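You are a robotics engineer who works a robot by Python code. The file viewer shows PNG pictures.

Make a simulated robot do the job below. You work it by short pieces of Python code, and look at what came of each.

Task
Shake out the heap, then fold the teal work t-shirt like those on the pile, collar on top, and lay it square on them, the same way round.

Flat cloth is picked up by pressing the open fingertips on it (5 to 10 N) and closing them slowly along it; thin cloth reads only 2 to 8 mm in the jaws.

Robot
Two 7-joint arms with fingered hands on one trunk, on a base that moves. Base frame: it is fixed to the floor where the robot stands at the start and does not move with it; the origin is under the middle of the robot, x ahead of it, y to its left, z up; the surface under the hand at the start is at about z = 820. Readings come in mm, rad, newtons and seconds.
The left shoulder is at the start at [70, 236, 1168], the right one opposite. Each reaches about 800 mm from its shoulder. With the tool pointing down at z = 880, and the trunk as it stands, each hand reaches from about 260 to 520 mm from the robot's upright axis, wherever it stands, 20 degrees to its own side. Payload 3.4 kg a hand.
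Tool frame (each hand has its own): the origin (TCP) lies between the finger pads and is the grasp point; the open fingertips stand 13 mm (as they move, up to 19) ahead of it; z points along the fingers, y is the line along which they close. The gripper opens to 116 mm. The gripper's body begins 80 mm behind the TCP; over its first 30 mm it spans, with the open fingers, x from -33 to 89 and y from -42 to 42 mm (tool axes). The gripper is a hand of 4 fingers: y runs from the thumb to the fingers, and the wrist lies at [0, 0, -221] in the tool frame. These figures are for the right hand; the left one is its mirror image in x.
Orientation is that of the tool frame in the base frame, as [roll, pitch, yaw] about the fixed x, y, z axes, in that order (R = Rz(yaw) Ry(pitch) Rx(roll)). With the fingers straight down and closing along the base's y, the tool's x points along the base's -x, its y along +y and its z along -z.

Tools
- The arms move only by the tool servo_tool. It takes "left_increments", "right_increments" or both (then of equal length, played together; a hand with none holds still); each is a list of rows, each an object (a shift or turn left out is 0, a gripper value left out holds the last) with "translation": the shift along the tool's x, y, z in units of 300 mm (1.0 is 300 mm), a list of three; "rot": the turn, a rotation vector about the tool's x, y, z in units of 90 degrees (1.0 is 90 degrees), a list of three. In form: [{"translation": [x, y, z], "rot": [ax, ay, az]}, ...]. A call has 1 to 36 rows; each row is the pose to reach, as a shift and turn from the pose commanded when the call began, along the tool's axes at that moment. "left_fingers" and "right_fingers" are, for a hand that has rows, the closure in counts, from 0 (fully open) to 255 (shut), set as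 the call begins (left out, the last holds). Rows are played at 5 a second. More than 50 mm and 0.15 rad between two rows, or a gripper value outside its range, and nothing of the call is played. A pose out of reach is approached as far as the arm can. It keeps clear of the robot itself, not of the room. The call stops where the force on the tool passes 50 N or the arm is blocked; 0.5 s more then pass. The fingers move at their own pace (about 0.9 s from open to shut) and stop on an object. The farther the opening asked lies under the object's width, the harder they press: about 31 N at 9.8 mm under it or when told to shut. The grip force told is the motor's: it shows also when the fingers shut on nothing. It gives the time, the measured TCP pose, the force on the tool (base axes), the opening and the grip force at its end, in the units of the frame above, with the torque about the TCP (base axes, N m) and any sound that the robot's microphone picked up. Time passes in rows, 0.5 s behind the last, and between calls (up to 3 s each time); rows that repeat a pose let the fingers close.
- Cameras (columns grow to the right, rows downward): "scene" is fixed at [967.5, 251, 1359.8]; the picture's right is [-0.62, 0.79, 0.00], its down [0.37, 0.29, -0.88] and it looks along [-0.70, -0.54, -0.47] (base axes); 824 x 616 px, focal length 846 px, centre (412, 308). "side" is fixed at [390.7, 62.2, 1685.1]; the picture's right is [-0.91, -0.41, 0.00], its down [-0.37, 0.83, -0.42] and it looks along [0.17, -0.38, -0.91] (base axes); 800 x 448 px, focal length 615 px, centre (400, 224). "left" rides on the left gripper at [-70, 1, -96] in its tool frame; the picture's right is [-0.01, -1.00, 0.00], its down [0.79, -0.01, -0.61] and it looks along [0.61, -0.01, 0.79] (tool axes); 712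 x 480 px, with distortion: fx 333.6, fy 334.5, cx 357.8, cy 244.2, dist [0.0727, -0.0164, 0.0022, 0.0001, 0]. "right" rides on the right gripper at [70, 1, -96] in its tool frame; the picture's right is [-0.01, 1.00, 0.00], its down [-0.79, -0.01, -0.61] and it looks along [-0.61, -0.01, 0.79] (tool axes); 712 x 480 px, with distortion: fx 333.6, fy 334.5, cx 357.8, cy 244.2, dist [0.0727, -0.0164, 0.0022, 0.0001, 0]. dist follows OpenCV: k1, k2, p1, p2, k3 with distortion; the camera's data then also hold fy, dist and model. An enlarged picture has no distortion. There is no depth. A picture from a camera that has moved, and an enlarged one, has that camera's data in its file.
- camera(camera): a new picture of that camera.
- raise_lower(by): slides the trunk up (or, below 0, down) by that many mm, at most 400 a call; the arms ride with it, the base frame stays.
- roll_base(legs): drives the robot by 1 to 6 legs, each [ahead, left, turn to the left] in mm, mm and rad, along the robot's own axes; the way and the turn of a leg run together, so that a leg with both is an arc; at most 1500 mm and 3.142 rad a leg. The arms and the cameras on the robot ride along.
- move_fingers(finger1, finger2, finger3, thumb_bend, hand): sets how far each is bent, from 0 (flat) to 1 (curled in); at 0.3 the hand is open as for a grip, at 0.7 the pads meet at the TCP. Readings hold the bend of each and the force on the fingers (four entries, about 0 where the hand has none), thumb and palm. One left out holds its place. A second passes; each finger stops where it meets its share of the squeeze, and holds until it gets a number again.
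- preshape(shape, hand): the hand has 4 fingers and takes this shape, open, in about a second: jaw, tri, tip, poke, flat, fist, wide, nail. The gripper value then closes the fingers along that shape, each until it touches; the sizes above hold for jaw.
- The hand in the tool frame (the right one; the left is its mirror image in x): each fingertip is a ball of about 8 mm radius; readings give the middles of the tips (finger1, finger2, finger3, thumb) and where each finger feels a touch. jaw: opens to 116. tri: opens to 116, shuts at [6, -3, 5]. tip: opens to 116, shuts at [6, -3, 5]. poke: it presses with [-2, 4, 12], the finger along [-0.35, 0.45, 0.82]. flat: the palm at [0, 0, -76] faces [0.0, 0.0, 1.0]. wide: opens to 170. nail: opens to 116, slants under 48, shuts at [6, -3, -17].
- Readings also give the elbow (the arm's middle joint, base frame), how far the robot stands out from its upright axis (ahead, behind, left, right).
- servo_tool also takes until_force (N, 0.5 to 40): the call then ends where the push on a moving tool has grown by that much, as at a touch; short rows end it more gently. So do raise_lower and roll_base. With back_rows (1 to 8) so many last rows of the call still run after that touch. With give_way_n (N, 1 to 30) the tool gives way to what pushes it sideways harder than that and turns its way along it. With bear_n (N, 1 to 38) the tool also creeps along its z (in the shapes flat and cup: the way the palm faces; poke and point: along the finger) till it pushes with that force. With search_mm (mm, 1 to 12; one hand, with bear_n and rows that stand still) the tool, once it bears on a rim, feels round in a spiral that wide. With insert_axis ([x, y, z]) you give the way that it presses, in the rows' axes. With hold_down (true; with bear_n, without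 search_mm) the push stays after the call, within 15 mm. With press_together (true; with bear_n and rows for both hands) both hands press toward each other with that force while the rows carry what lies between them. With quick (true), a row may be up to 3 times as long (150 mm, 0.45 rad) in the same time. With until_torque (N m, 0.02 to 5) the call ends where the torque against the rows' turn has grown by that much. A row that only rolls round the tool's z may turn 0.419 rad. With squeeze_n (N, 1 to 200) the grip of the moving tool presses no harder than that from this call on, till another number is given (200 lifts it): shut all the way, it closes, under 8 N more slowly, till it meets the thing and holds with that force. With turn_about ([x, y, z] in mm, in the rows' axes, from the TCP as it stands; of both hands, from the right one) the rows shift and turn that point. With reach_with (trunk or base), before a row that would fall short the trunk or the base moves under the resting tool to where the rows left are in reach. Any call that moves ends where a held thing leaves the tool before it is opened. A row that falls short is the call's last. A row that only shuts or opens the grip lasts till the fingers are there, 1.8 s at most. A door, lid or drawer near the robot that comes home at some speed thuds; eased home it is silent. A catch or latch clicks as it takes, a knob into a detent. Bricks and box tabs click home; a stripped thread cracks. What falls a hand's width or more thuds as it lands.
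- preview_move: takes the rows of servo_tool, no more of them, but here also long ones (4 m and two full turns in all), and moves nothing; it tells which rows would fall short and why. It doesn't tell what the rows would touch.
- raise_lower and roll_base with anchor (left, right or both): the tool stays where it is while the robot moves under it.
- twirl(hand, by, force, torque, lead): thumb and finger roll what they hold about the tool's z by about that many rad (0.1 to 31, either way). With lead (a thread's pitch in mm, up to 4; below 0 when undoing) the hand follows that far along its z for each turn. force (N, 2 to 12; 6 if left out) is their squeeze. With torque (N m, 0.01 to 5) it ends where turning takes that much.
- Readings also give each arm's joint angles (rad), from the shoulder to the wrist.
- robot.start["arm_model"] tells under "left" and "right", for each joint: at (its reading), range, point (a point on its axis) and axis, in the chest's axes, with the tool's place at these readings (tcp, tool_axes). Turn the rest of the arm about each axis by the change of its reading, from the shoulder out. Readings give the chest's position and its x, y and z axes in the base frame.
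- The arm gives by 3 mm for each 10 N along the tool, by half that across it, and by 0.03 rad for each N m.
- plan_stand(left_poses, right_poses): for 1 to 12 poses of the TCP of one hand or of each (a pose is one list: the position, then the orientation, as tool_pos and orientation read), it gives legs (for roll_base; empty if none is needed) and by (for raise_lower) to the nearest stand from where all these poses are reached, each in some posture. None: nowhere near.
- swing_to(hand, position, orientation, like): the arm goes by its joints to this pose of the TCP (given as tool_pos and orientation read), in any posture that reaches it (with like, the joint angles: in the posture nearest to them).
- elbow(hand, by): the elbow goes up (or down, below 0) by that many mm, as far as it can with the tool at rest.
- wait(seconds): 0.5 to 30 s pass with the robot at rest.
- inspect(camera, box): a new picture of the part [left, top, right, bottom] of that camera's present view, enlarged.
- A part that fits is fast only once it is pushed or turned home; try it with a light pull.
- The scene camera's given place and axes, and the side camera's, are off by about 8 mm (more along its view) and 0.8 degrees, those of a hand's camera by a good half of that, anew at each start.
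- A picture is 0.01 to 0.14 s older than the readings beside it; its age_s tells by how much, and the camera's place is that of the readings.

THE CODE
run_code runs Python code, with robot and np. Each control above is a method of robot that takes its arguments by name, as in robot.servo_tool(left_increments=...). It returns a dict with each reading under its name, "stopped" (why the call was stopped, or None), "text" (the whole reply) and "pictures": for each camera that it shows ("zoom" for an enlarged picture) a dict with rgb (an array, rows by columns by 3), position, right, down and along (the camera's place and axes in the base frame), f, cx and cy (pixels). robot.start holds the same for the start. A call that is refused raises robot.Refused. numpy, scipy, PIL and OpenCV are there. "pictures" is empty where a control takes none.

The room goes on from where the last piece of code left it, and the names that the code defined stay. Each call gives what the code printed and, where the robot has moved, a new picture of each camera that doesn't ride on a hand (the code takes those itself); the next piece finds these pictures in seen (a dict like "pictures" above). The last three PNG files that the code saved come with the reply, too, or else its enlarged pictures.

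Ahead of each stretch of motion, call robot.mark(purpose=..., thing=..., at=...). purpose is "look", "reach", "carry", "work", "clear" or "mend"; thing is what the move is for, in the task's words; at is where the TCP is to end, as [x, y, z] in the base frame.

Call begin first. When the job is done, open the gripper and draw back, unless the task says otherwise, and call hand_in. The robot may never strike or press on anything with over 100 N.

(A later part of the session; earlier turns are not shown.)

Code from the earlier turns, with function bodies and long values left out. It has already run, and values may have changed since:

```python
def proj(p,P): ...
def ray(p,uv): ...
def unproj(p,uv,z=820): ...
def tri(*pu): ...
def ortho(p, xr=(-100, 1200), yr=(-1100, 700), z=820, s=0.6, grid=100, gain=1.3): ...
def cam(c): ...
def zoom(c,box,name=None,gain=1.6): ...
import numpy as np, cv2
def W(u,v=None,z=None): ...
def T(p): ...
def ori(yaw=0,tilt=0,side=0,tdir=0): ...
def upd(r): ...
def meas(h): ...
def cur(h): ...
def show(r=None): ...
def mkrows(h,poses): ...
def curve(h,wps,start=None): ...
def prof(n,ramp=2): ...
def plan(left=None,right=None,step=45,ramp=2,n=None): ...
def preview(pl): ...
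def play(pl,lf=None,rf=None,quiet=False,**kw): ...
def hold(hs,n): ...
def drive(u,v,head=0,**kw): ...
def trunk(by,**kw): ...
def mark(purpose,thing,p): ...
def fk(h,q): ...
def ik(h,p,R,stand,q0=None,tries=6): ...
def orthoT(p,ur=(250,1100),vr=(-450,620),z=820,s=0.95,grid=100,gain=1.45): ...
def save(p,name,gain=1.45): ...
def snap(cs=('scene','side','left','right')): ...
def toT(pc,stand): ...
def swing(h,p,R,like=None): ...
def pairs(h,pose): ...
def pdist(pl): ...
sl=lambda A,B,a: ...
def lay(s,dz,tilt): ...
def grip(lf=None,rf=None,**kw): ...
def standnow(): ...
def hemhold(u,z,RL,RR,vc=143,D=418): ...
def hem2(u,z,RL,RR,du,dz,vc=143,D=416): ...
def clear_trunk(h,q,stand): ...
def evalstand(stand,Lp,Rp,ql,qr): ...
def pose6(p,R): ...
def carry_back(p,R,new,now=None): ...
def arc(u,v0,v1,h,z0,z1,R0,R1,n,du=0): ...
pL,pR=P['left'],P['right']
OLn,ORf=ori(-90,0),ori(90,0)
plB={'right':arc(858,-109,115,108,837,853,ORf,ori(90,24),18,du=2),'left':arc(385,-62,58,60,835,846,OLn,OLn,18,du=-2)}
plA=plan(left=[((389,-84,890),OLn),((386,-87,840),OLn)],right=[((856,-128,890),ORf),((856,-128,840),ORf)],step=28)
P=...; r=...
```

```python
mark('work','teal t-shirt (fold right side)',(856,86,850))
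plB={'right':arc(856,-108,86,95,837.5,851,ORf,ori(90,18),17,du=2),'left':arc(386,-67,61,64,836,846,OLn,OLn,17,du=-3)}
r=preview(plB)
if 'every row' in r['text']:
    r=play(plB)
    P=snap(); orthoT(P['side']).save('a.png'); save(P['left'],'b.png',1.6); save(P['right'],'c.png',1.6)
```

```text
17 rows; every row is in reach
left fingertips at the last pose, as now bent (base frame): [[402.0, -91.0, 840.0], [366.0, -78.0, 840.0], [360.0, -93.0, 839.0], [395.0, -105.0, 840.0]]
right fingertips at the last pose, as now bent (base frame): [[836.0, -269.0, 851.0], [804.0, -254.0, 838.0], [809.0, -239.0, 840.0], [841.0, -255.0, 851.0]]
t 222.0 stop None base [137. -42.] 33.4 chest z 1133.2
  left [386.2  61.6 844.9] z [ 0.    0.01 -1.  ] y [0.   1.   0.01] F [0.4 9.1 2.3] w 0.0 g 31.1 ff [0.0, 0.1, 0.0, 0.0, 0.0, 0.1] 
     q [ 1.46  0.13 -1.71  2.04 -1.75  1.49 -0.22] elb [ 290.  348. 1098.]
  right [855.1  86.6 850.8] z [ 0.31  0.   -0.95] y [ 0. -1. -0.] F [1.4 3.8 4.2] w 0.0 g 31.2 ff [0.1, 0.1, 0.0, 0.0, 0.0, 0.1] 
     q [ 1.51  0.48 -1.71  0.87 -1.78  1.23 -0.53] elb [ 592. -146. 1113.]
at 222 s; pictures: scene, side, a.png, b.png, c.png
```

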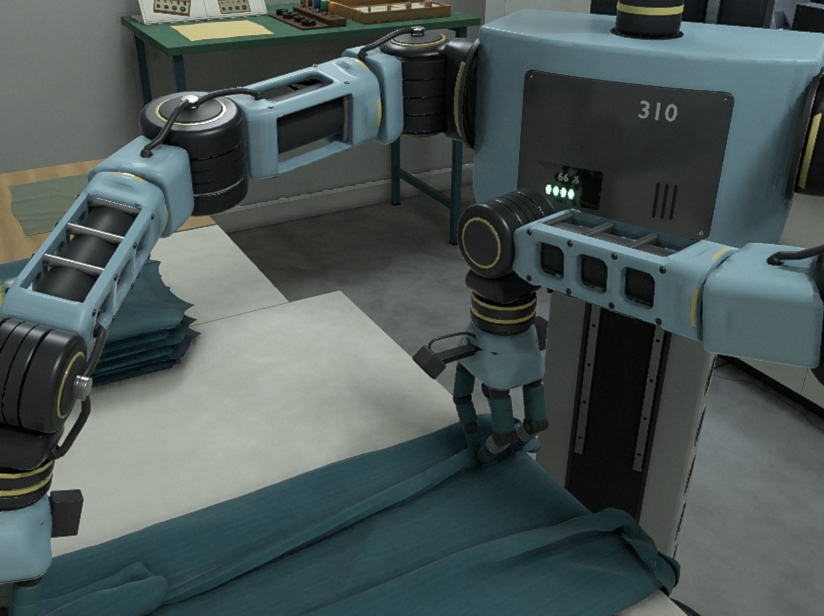

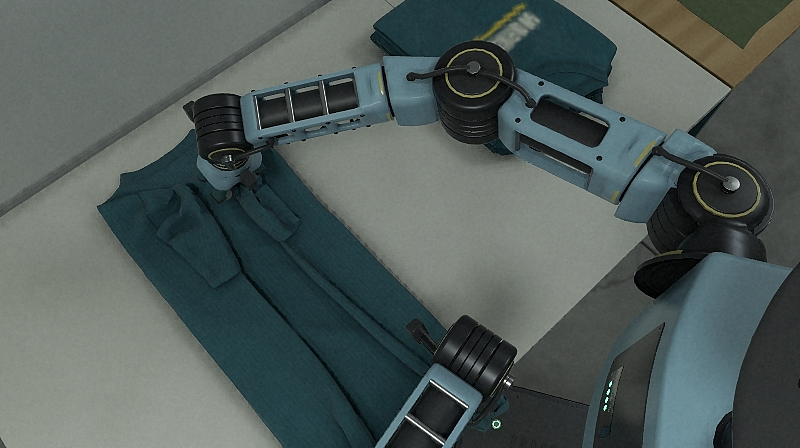

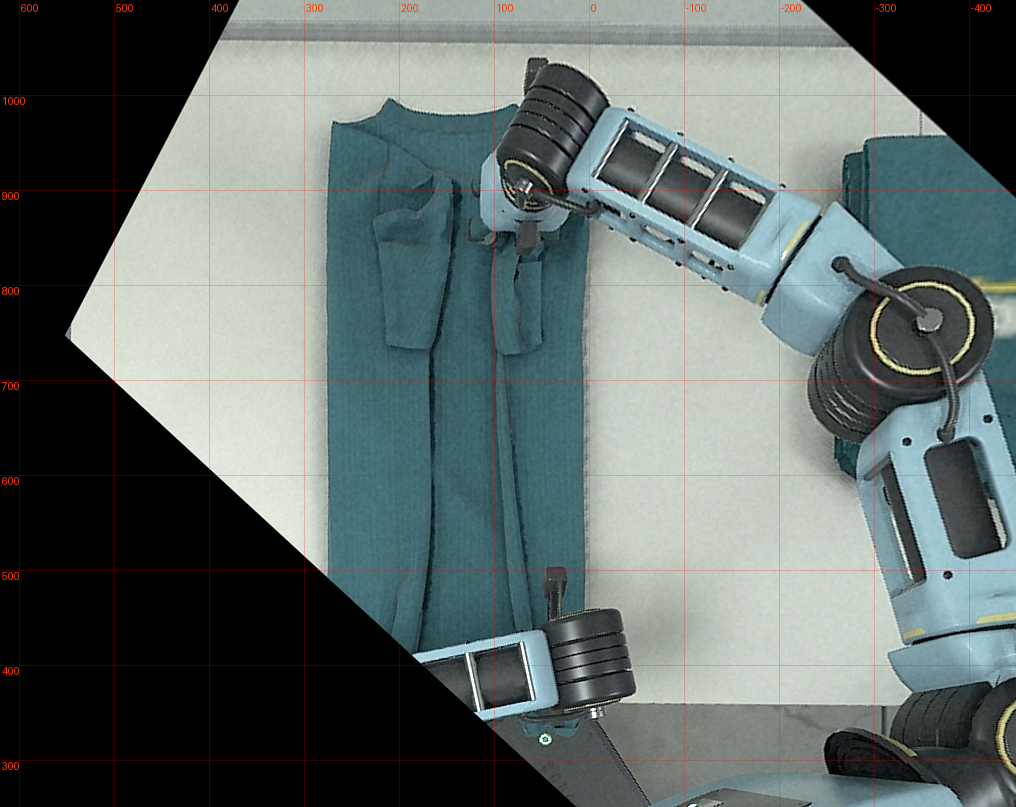

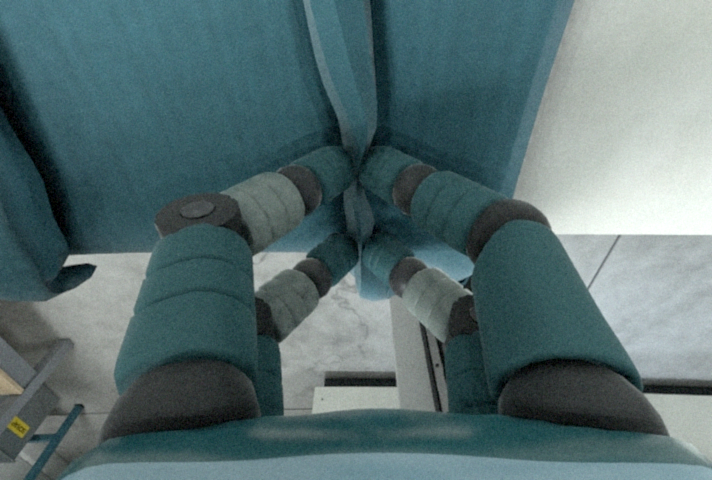

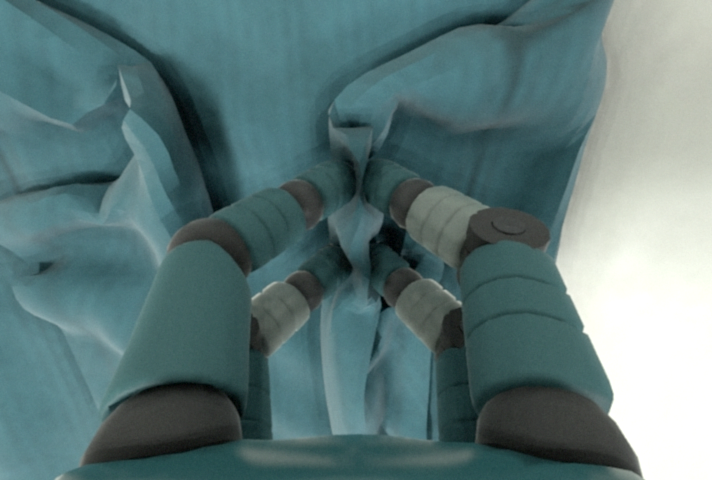

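```python
mark('clear','teal t-shirt',(850,120,900))
sh=[0,0,5,13,23,33,42]
pl={h:[(cur(h)[0]+W(0,s,0),cur(h)[1]) for s in sh] for h in('left','right')}
r=play(pl,lf=130,rf=130)
P=snap(); save(P['left'],'b.png',1.6); save(P['right'],'c.png',1.6)
```

```text
t 225.2 stop None base [137. -42.] 33.4 chest z 1133.1
  left [386.3 103.7 845. ] z [ 0.    0.01 -1.  ] y [0.   1.   0.01] F [0.5 8.3 1.4] w 57.2 g 0.1 ff [0.0, 0.0, 0.0, 0.1, 0.1, 0.0] 
     q [ 1.48  0.27 -1.72  2.1  -1.75  1.47 -0.3 ] elb [ 265.  380. 1103.]
  right [855.4 128.9 849.8] z [ 0.31  0.   -0.95] y [ 0. -1. -0.] F [1.2 4.1 2.5] w 57.4 g 0.1 ff [0.1, 0.1, 0.0, 0.0, 0.1, 0.1] 
     q [ 1.48  0.26 -1.69  0.57 -1.75  1.23 -0.62] elb [ 573.  -88. 1106.]
at 225 s; pictures: scene, side, b.png, c.png
```

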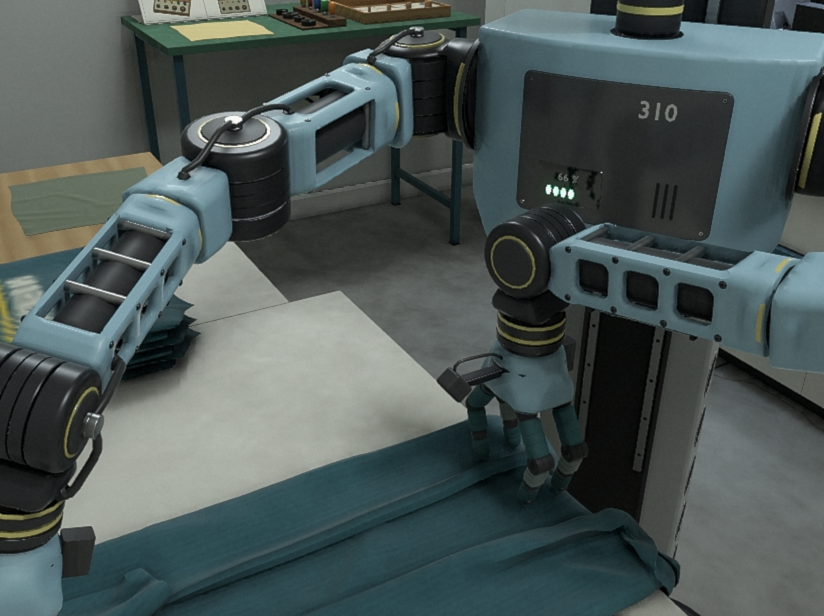

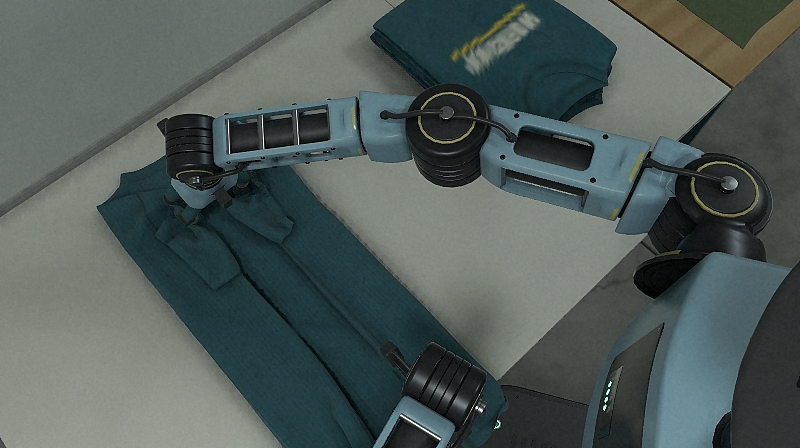

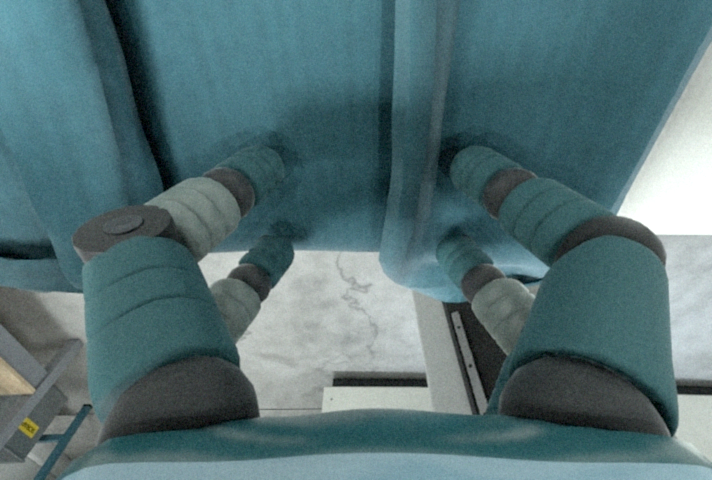

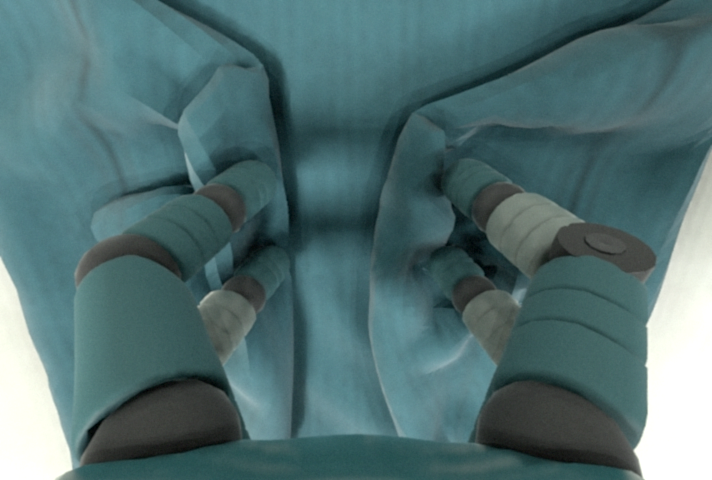

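```python
new=(255,137,0,1133)
Lpre=carry_back((820,300,985),ori(-90,0),new); Rpre=carry_back((820,10,985),ori(90,0),new)
print(Lpre[0].round(),Rpre[0].round())
RLn=cur('left')[1]; RRn=cur('right')[1]
pl=plan(left=[((388,106,900),RLn),((440,270,980),sl(RLn,Lpre[1],0.55)),Lpre],right=[((842,126,905),RRn),((770,140,975),sl(RRn,Rpre[1],0.5)),Rpre],step=40)
r=preview(pl)
if 'every row' in r['text']:
    mark('reach','teal t-shirt sleeves',(830,55,845))
    r=play(pl,lf=165,rf=165)
    P=snap(); orthoT(P['side']).save('a.png'); zs=zoom('scene',[420,380,720,616],'b.png',2.6); Pb=P
    r=drive(255,137,0)
    P=snap(); save(P['right'],'c.png',1.5)
```

```text
[519. 405. 985.] [679. 163. 985.]
13 rows; every row is in reach
left fingertips at the last pose, as now bent (base frame): [[648.0, 209.0, 980.0], [611.0, 203.0, 981.0], [624.0, 130.0, 980.0], [660.0, 137.0, 981.0]]
right fingertips at the last pose, as now bent (base frame): [[713.0, -148.0, 979.0], [675.0, -154.0, 980.0], [662.0, -83.0, 980.0], [698.0, -76.0, 979.0]]
t 228.9 stop None base [137. -42.] 33.4 chest z 1131.7
  left [518.5 406.1 985. ] z [-0.    0.01 -1.  ] y [-0.55  0.83  0.01] F [0.6 6.1 1.1] w 39.7 g 0.0 ff [0.0, 0.1, 0.1, 0.0, 0.0, 0.0] 
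     q [ 1.67  0.51 -1.47  1.25 -1.55  1.73 -0.82] elb [ 215.  423. 1159.]
  right [676.9 162.3 984.7] z [-0. -0. -1.] y [ 0.56 -0.83 -0.  ] F [1.5 3.9 2.8] w 41.0 g 0.1 ff [0.0, 0.0, 0.0, 0.0, 0.1, 0.0] 
     q [ 1.73  0.41 -1.58  1.2  -1.45  1.67 -0.79] elb [ 585. -130. 1174.]
t 231.3 stop None base [255. 129.] -0.1 chest z 1131.7
  left [821.8 297.1 984.8] z [ 0.    0.01 -1.  ] y [-0.    1.    0.01] F [4.  5.9 1.2] w 39.7 g 0.0 ff [0.1, 0.0, 0.1, 0.0, 0.0, 0.1] 
     q [ 1.67  0.51 -1.47  1.25 -1.55  1.73 -0.82] elb [ 577.  478. 1159.]
  right [821.    7.  983.8] z [-0.01  0.   -1.  ] y [ 0.01 -1.   -0.  ] F [2.6 2.  2.2] w 41.0 g 0.0 ff [0.0, 0.0, 0.0, 0.0, 0.0, 0.0] 
     q [ 1.73  0.41 -1.58  1.19 -1.45  1.67 -0.8 ] elb [ 583. -186. 1174.]
at 231 s; pictures: scene, side, a.png, b.png, c.png
```

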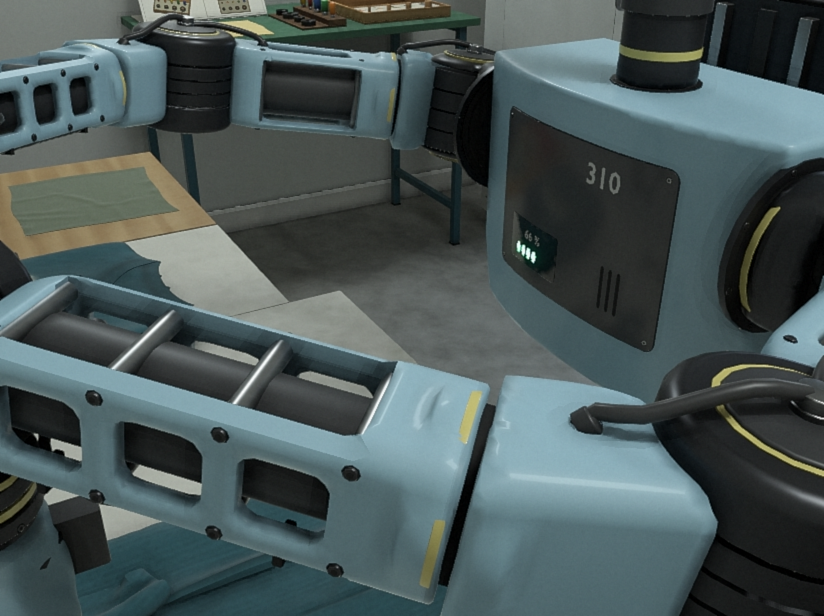

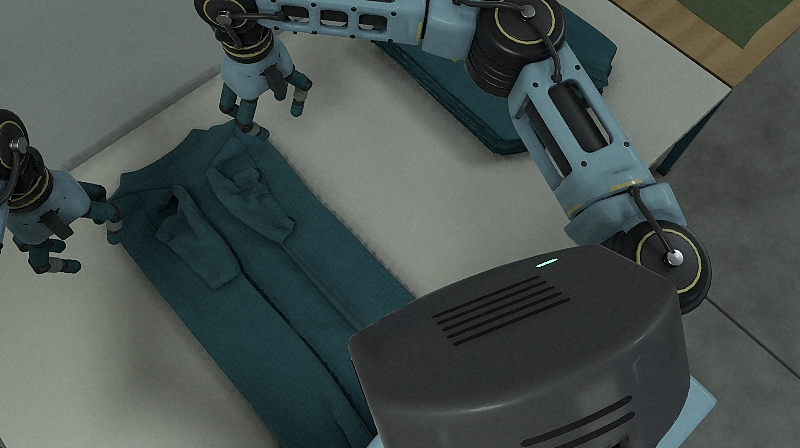

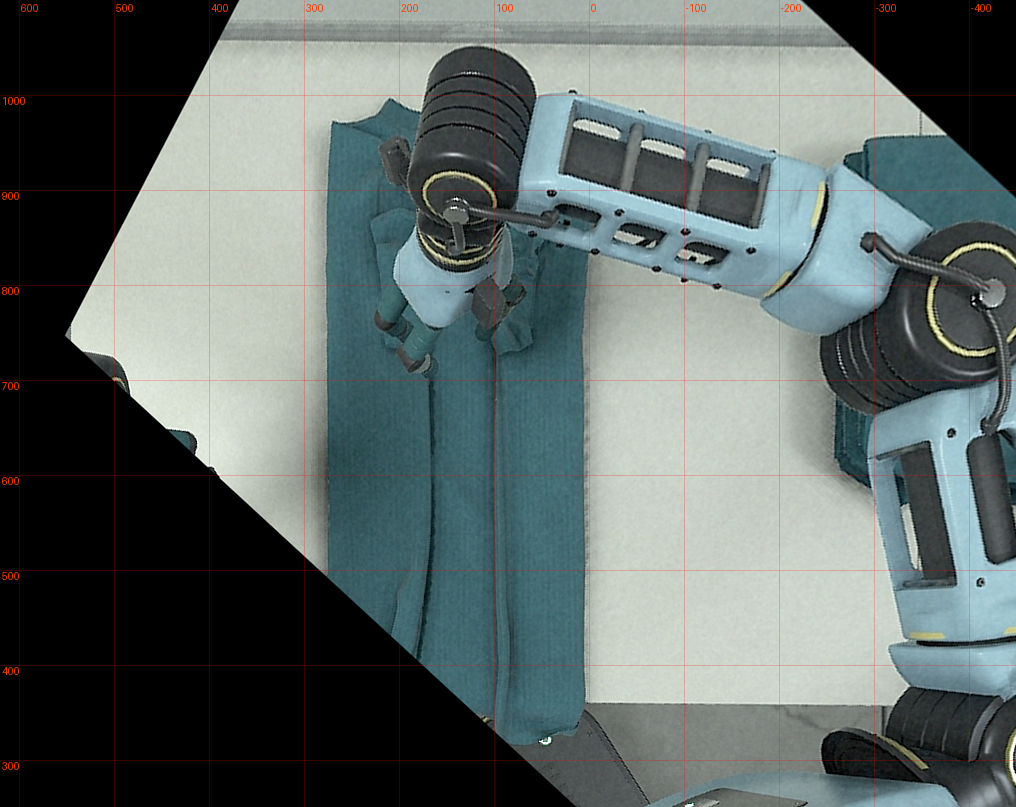

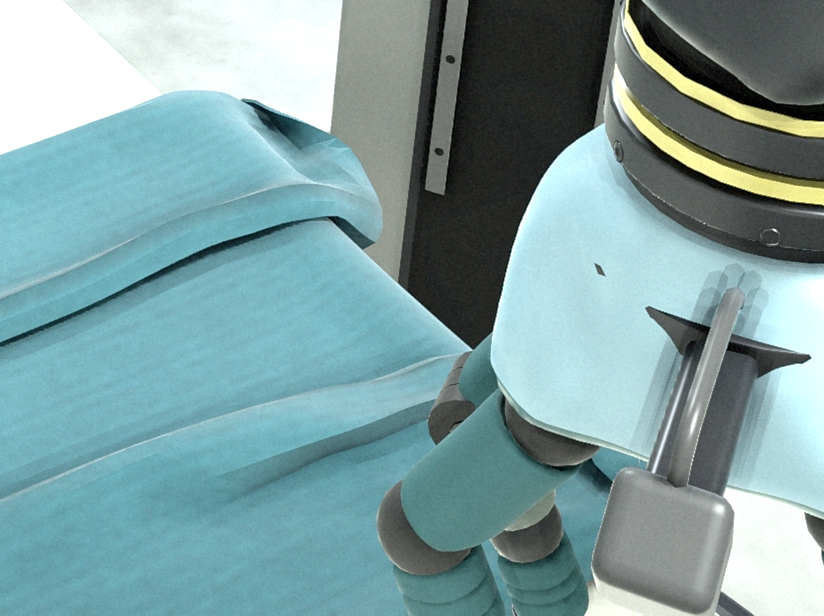

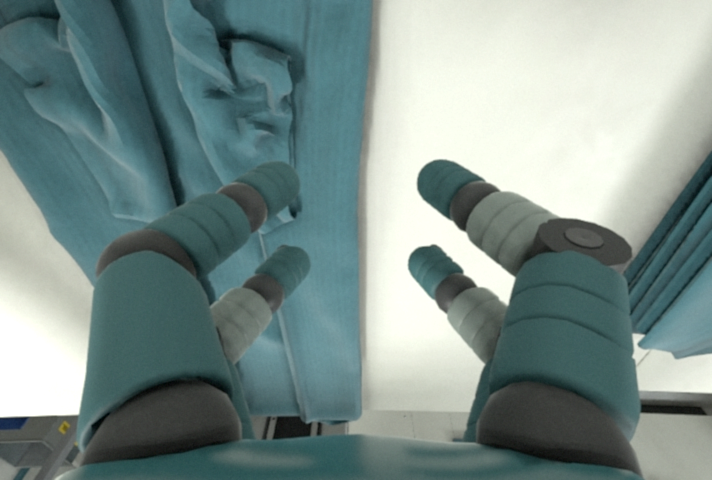

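```python
zd=zoom('side',[90,110,330,300])
orthoT(zd,(690,1020),(-30,300),z=832,s=3,grid=50,gain=2.6).save('a.png')
zr=zoom('right',[0,0,380,250],'b.png',1.6)
zl=zoom('left',[340,0,712,250],'c.png',1.5)
```

```text
at 231 s; pictures: a.png, b.png, c.png
```

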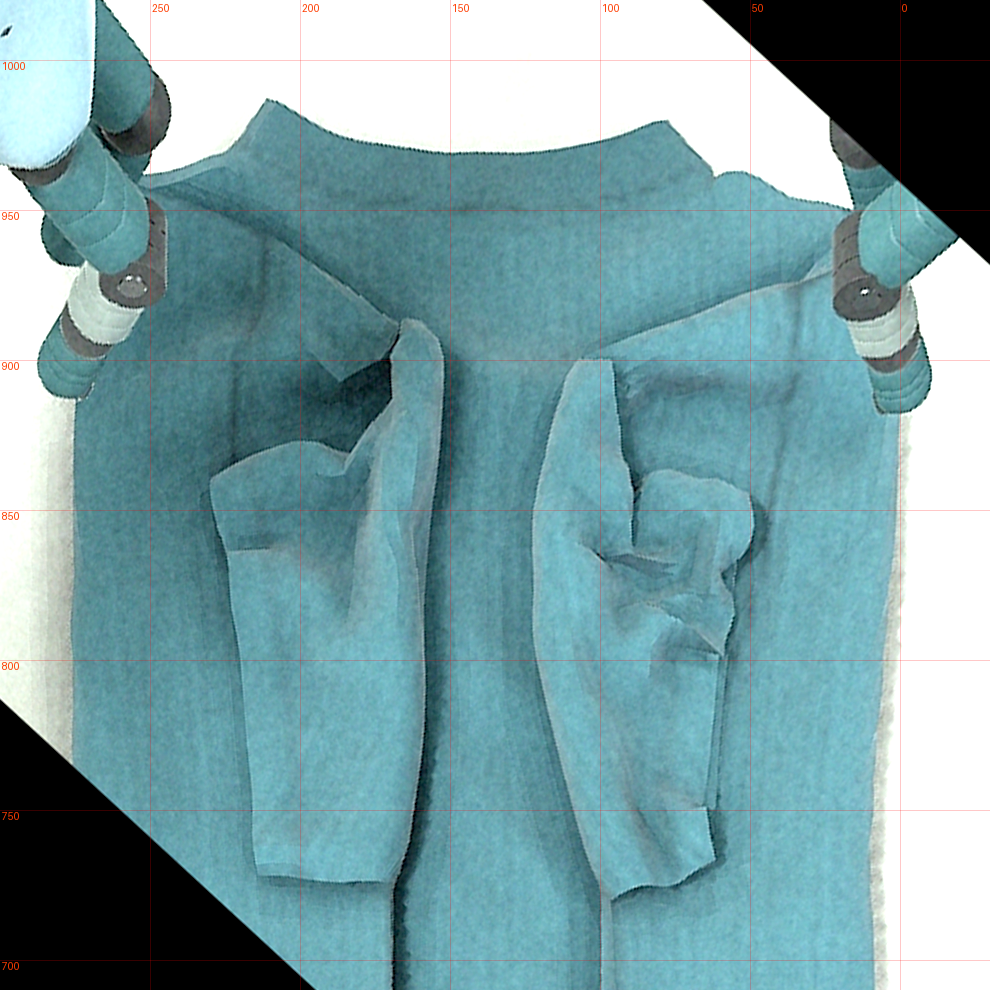

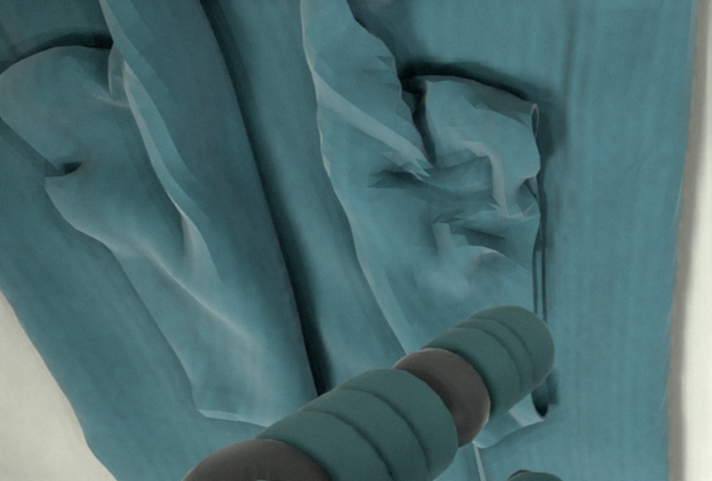

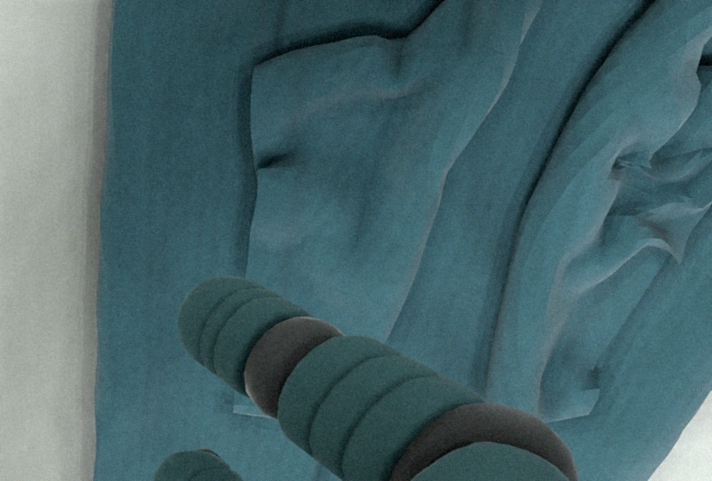

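```python
for n,pu in {'cuffR top':[(zr,(535,107)),(P['side'],(260,170))]}.items(): pass
for uv in[(535,110),(540,200),(540,300)]: print([T(unproj(zr,uv,z)).round() for z in(832,842)])
for uv in[(253,68),(257,160),(250,270)]: print([T(unproj(zl,uv,z)).round() for z in(832,842)])
ORf=ori(90,0)
plA=plan(right=[((834,52,890),ORf),((834,55,843),ORf)],step=28)
plB={'right':arc(834,55,170,62,843,858,ORf,ori(90,18),11)}
r=preview({'right':plA['right']+plB['right']})
if 'every row' in r['text']:
    mark('reach','teal t-shirt right sleeve',(834,55,843))
    r=play(plA)
    P=snap(('right',)); save(P['right'],'a.png',1.6)
```

```text
[array([852.,  52., 832.]), array([853.,  50., 842.])]
[array([823.,  54., 832.]), array([826.,  52., 842.])]
[array([785.,  58., 832.]), array([789.,  56., 842.])]
[array([865., 230., 832.]), array([866., 233., 842.])]
[array([837., 223., 832.]), array([839., 226., 842.])]
[array([798., 218., 832.]), array([802., 221., 842.])]
19 rows; every row is in reach
right fingertips at the last pose, as now bent (base frame): [[841.0, -203.0, 860.0], [808.0, -189.0, 848.0], [830.0, -137.0, 848.0], [862.0, -150.0, 860.0]]
t 233.4 stop None base [255. 129.] -0.1 chest z 1131.7
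  left [821.2 297.3 985.2] z [ 0.    0.01 -1.  ] y [-0.    1.    0.01] F [4.  5.5 1.3] w 39.7 g 0.1 ff [0.0, 0.0, 0.1, 0.1, 0.0, 0.0] 
     q [ 1.67  0.51 -1.47  1.25 -1.55  1.73 -0.82] elb [ 577.  478. 1159.]
  right [834.   55.1 843.1] z [ 0.  0. -1.] y [-0. -1. -0.] F [3.4 2.5 2.3] w 41.0 g 0.1 ff [0.1, 0.0, 0.0, 0.0, 0.0, 0.1] 
     q [ 1.5   0.23 -1.68  1.01 -1.57  1.42 -0.78] elb [ 596. -137. 1109.]
at 233 s; pictures: scene, side, a.png
```

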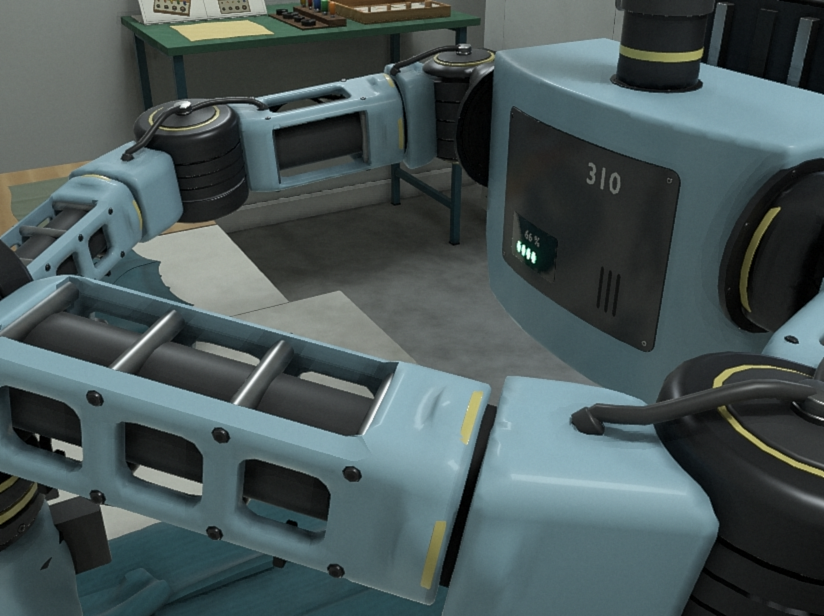

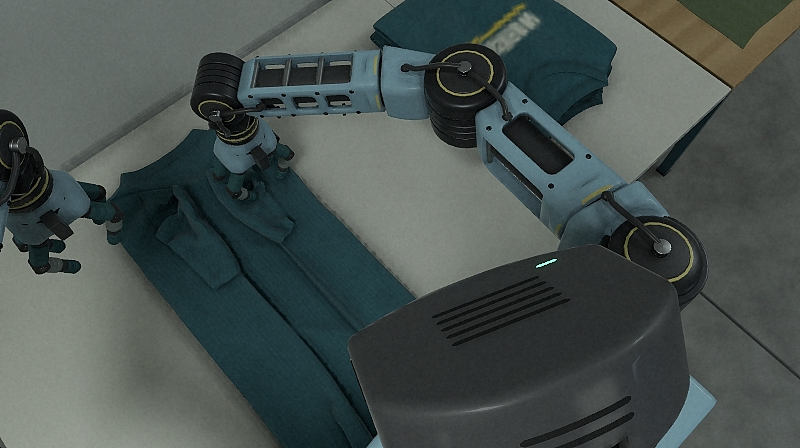

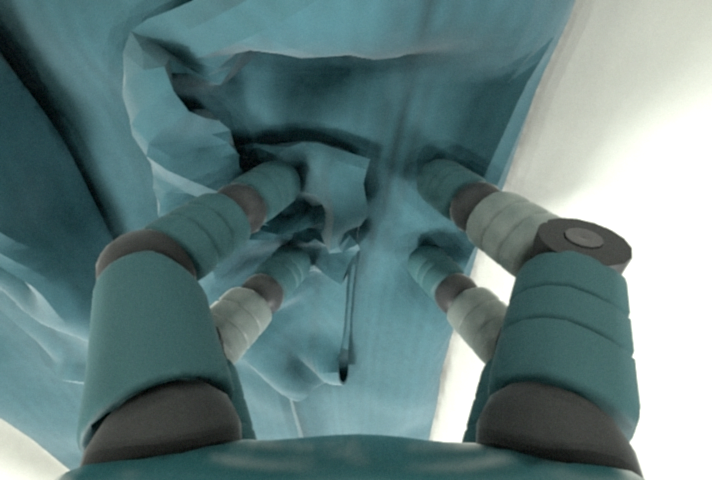

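```python
r=play({'right':[(W(834,55+s,z),ORf) for s,z in zip([0,2,4,6,8,9,10,10],[845,845,845,844,844,844,844,844])]},rf=255)
zr=zoom('right',[200,60,520,400],'a.png',1.9)
```

```text
t 235.5 stop None base [255. 129.] -0.1 chest z 1131.7
  left [821.2 297.4 985.2] z [ 0.    0.01 -1.  ] y [-0.    1.    0.01] F [3.7 5.1 1. ] w 39.7 g 0.0 ff [0.1, 0.0, 0.1, 0.0, 0.1, 0.0] 
     q [ 1.67  0.51 -1.47  1.25 -1.55  1.73 -0.82] elb [ 577.  478. 1159.]
  right [833.8  65.6 844.7] z [ 0.  0. -1.] y [-0. -1. -0.] F [3.2 2.4 2.3] w 0.0 g 17.3 ff [0.0, 0.1, 0.0, 0.2, 0.0, 0.0] 
     q [ 1.5   0.2  -1.68  0.99 -1.57  1.43 -0.78] elb [ 598. -129. 1110.]
at 236 s; pictures: scene, side, a.png
```

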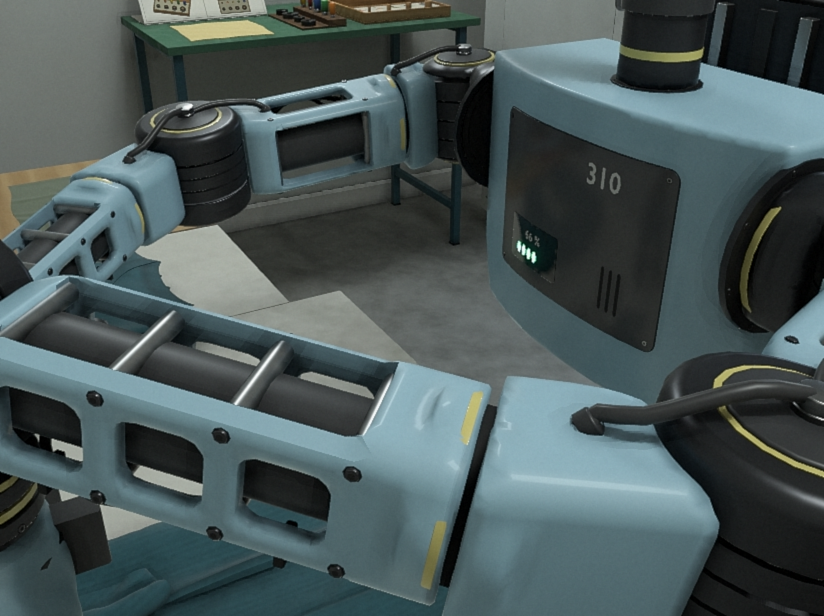

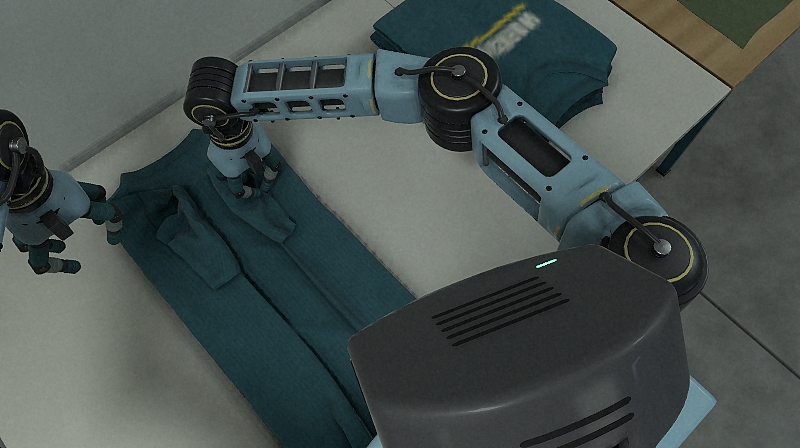

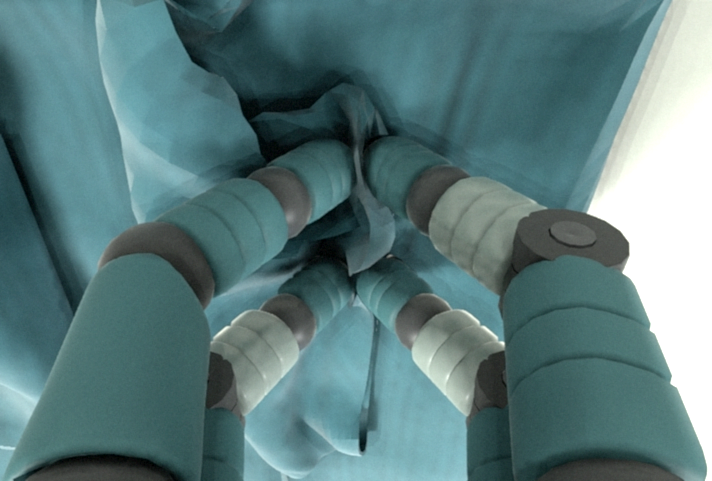

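```python
import inspect as _i
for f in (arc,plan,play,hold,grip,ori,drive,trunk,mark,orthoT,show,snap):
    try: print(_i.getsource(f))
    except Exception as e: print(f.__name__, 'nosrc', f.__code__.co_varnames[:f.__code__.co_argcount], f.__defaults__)
show()
P=snap()
save(P['side'],'a_side.png'); save(P['scene'],'a_scene.png'); save(P['right'],'a_right.png')
```

```text
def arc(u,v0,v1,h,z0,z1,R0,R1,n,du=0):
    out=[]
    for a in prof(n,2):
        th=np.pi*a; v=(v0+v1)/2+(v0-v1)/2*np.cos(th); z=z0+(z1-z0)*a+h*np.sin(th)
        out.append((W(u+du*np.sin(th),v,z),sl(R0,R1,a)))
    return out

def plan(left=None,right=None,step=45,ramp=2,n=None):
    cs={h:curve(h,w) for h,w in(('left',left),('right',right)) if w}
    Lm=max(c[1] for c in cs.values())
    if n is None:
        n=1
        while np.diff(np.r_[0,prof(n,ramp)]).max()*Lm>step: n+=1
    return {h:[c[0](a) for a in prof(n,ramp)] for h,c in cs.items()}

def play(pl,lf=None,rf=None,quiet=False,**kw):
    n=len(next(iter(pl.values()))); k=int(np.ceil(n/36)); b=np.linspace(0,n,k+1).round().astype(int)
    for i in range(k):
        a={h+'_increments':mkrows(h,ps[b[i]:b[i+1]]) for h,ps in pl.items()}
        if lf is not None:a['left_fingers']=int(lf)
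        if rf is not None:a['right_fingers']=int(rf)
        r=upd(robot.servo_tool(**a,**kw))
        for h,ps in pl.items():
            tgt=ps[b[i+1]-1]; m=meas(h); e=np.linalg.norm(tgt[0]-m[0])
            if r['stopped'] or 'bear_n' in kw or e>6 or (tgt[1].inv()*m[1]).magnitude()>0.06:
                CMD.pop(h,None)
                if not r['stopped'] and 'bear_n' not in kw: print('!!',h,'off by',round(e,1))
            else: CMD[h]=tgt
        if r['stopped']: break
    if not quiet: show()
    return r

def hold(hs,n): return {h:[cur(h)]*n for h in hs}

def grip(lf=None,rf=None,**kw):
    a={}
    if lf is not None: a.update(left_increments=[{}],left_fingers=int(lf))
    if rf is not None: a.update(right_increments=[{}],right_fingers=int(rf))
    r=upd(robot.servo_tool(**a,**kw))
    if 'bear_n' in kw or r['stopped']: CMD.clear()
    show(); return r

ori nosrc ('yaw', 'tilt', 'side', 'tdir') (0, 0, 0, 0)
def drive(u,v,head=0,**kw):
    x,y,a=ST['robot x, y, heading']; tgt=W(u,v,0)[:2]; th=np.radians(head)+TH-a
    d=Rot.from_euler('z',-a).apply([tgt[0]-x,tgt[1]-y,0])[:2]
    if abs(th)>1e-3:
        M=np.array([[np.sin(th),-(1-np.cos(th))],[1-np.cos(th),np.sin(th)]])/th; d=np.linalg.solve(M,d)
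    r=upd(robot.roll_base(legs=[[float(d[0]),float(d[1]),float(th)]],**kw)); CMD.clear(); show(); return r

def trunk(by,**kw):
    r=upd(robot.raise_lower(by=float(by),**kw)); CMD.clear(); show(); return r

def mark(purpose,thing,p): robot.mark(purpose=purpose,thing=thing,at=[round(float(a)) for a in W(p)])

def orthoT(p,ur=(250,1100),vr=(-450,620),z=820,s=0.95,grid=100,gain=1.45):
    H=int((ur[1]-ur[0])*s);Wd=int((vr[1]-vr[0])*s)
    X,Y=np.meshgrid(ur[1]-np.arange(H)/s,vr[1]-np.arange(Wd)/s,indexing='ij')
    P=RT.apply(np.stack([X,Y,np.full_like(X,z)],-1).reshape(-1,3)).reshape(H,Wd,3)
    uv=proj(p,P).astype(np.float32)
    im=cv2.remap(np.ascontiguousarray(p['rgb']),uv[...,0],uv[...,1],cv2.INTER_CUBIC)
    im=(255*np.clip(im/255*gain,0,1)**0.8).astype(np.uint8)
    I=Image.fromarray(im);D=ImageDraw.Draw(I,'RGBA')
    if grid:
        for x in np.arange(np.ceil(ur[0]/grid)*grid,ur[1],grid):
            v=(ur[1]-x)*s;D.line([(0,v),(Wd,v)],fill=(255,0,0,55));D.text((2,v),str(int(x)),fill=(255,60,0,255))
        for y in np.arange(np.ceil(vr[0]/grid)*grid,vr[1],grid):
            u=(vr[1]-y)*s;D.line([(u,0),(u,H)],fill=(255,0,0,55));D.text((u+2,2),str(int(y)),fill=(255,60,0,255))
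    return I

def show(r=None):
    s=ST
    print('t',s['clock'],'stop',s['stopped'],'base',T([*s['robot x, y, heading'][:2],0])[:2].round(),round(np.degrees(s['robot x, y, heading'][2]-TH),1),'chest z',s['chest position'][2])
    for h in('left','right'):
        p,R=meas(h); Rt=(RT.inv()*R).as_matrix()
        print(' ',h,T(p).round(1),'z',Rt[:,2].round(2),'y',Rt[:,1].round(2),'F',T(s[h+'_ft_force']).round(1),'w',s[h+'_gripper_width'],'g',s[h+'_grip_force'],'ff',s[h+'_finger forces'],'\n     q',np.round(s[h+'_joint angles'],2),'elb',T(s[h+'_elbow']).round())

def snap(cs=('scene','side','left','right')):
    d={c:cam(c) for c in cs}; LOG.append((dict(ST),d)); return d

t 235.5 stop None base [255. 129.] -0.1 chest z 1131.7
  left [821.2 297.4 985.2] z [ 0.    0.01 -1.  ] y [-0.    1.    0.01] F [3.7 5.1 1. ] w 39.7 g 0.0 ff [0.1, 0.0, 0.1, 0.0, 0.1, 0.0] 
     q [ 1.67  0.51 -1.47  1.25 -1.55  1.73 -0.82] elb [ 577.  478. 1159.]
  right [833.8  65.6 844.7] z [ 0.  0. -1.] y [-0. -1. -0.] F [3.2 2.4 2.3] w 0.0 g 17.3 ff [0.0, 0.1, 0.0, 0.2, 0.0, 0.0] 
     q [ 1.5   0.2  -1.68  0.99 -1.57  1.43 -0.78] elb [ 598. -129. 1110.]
at 236 s; pictures: a_side.png, a_scene.png, a_right.png
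```

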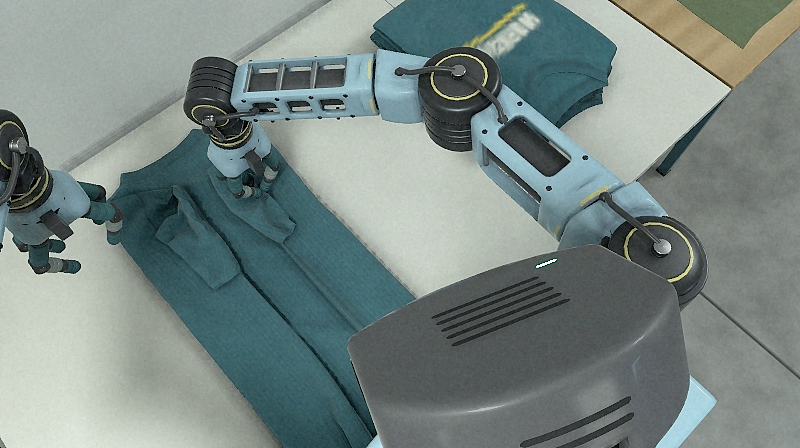

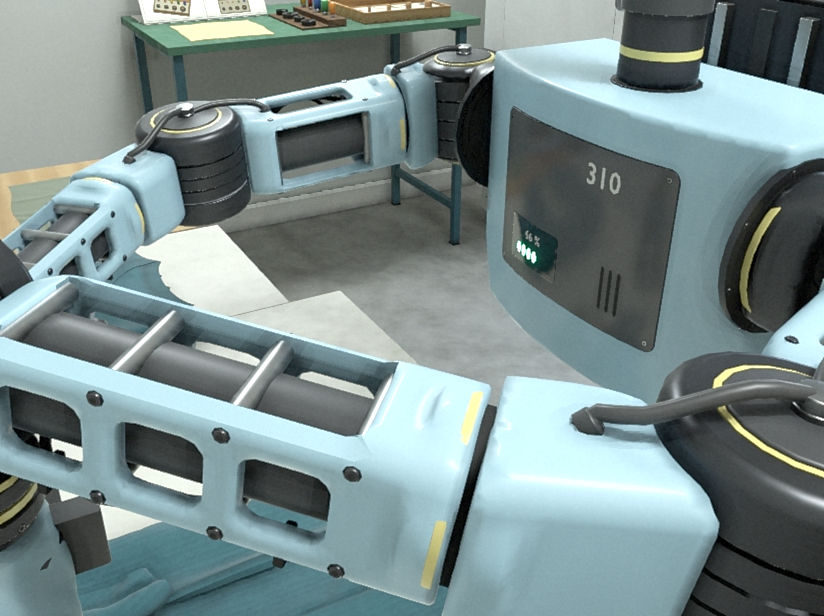

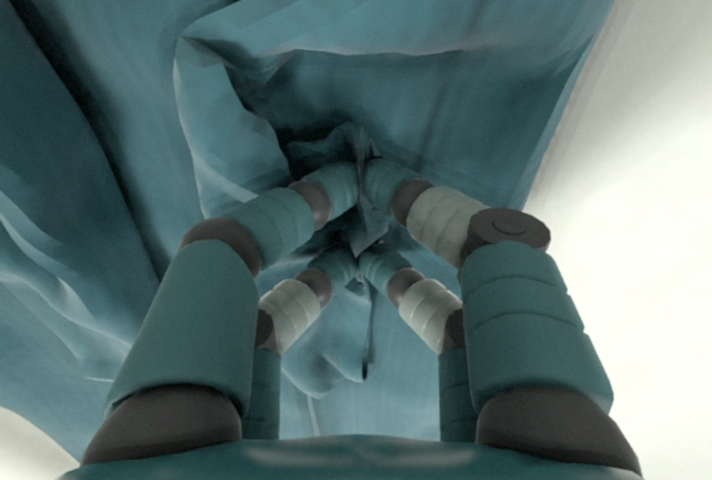

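```python
orthoT(P['side'],(600,1060),(-100,380),835,2.0,50).save('o1.png')
save(P['left'],'a_left.png')
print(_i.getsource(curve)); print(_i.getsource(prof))
pl={'right':arc(834,65.6,172,62,844.7,858,ORf,ori(90,18),11)}
r=preview(pl); print(r['text'])
print(pdist(pl) if True else None)
```

```text
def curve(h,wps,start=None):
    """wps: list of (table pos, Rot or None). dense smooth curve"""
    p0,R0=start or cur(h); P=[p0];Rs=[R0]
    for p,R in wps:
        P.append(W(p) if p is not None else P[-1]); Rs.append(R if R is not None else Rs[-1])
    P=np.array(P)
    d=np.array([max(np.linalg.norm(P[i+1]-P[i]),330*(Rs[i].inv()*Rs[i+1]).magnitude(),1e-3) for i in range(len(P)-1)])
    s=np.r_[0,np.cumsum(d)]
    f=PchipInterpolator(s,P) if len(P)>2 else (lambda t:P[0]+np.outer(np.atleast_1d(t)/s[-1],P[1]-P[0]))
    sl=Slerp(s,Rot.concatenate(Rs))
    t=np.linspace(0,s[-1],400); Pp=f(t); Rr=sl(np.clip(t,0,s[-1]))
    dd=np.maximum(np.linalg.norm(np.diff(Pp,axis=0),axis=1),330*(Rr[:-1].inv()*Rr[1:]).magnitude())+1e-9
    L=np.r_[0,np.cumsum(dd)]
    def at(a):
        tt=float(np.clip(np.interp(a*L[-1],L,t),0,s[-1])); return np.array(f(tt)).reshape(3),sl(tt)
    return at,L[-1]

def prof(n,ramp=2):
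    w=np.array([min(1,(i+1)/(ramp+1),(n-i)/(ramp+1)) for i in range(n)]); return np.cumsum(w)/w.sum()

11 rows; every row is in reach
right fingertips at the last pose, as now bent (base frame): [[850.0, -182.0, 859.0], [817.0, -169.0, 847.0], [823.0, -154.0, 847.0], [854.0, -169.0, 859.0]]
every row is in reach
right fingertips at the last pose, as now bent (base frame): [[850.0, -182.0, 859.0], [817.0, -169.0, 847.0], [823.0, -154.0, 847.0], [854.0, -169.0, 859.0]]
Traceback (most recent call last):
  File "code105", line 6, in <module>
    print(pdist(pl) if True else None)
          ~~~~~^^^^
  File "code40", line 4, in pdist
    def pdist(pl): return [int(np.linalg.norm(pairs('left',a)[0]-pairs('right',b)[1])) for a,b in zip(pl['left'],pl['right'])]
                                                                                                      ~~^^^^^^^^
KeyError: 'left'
at 236 s; pictures: scene, side, o1.png, a_left.png
```

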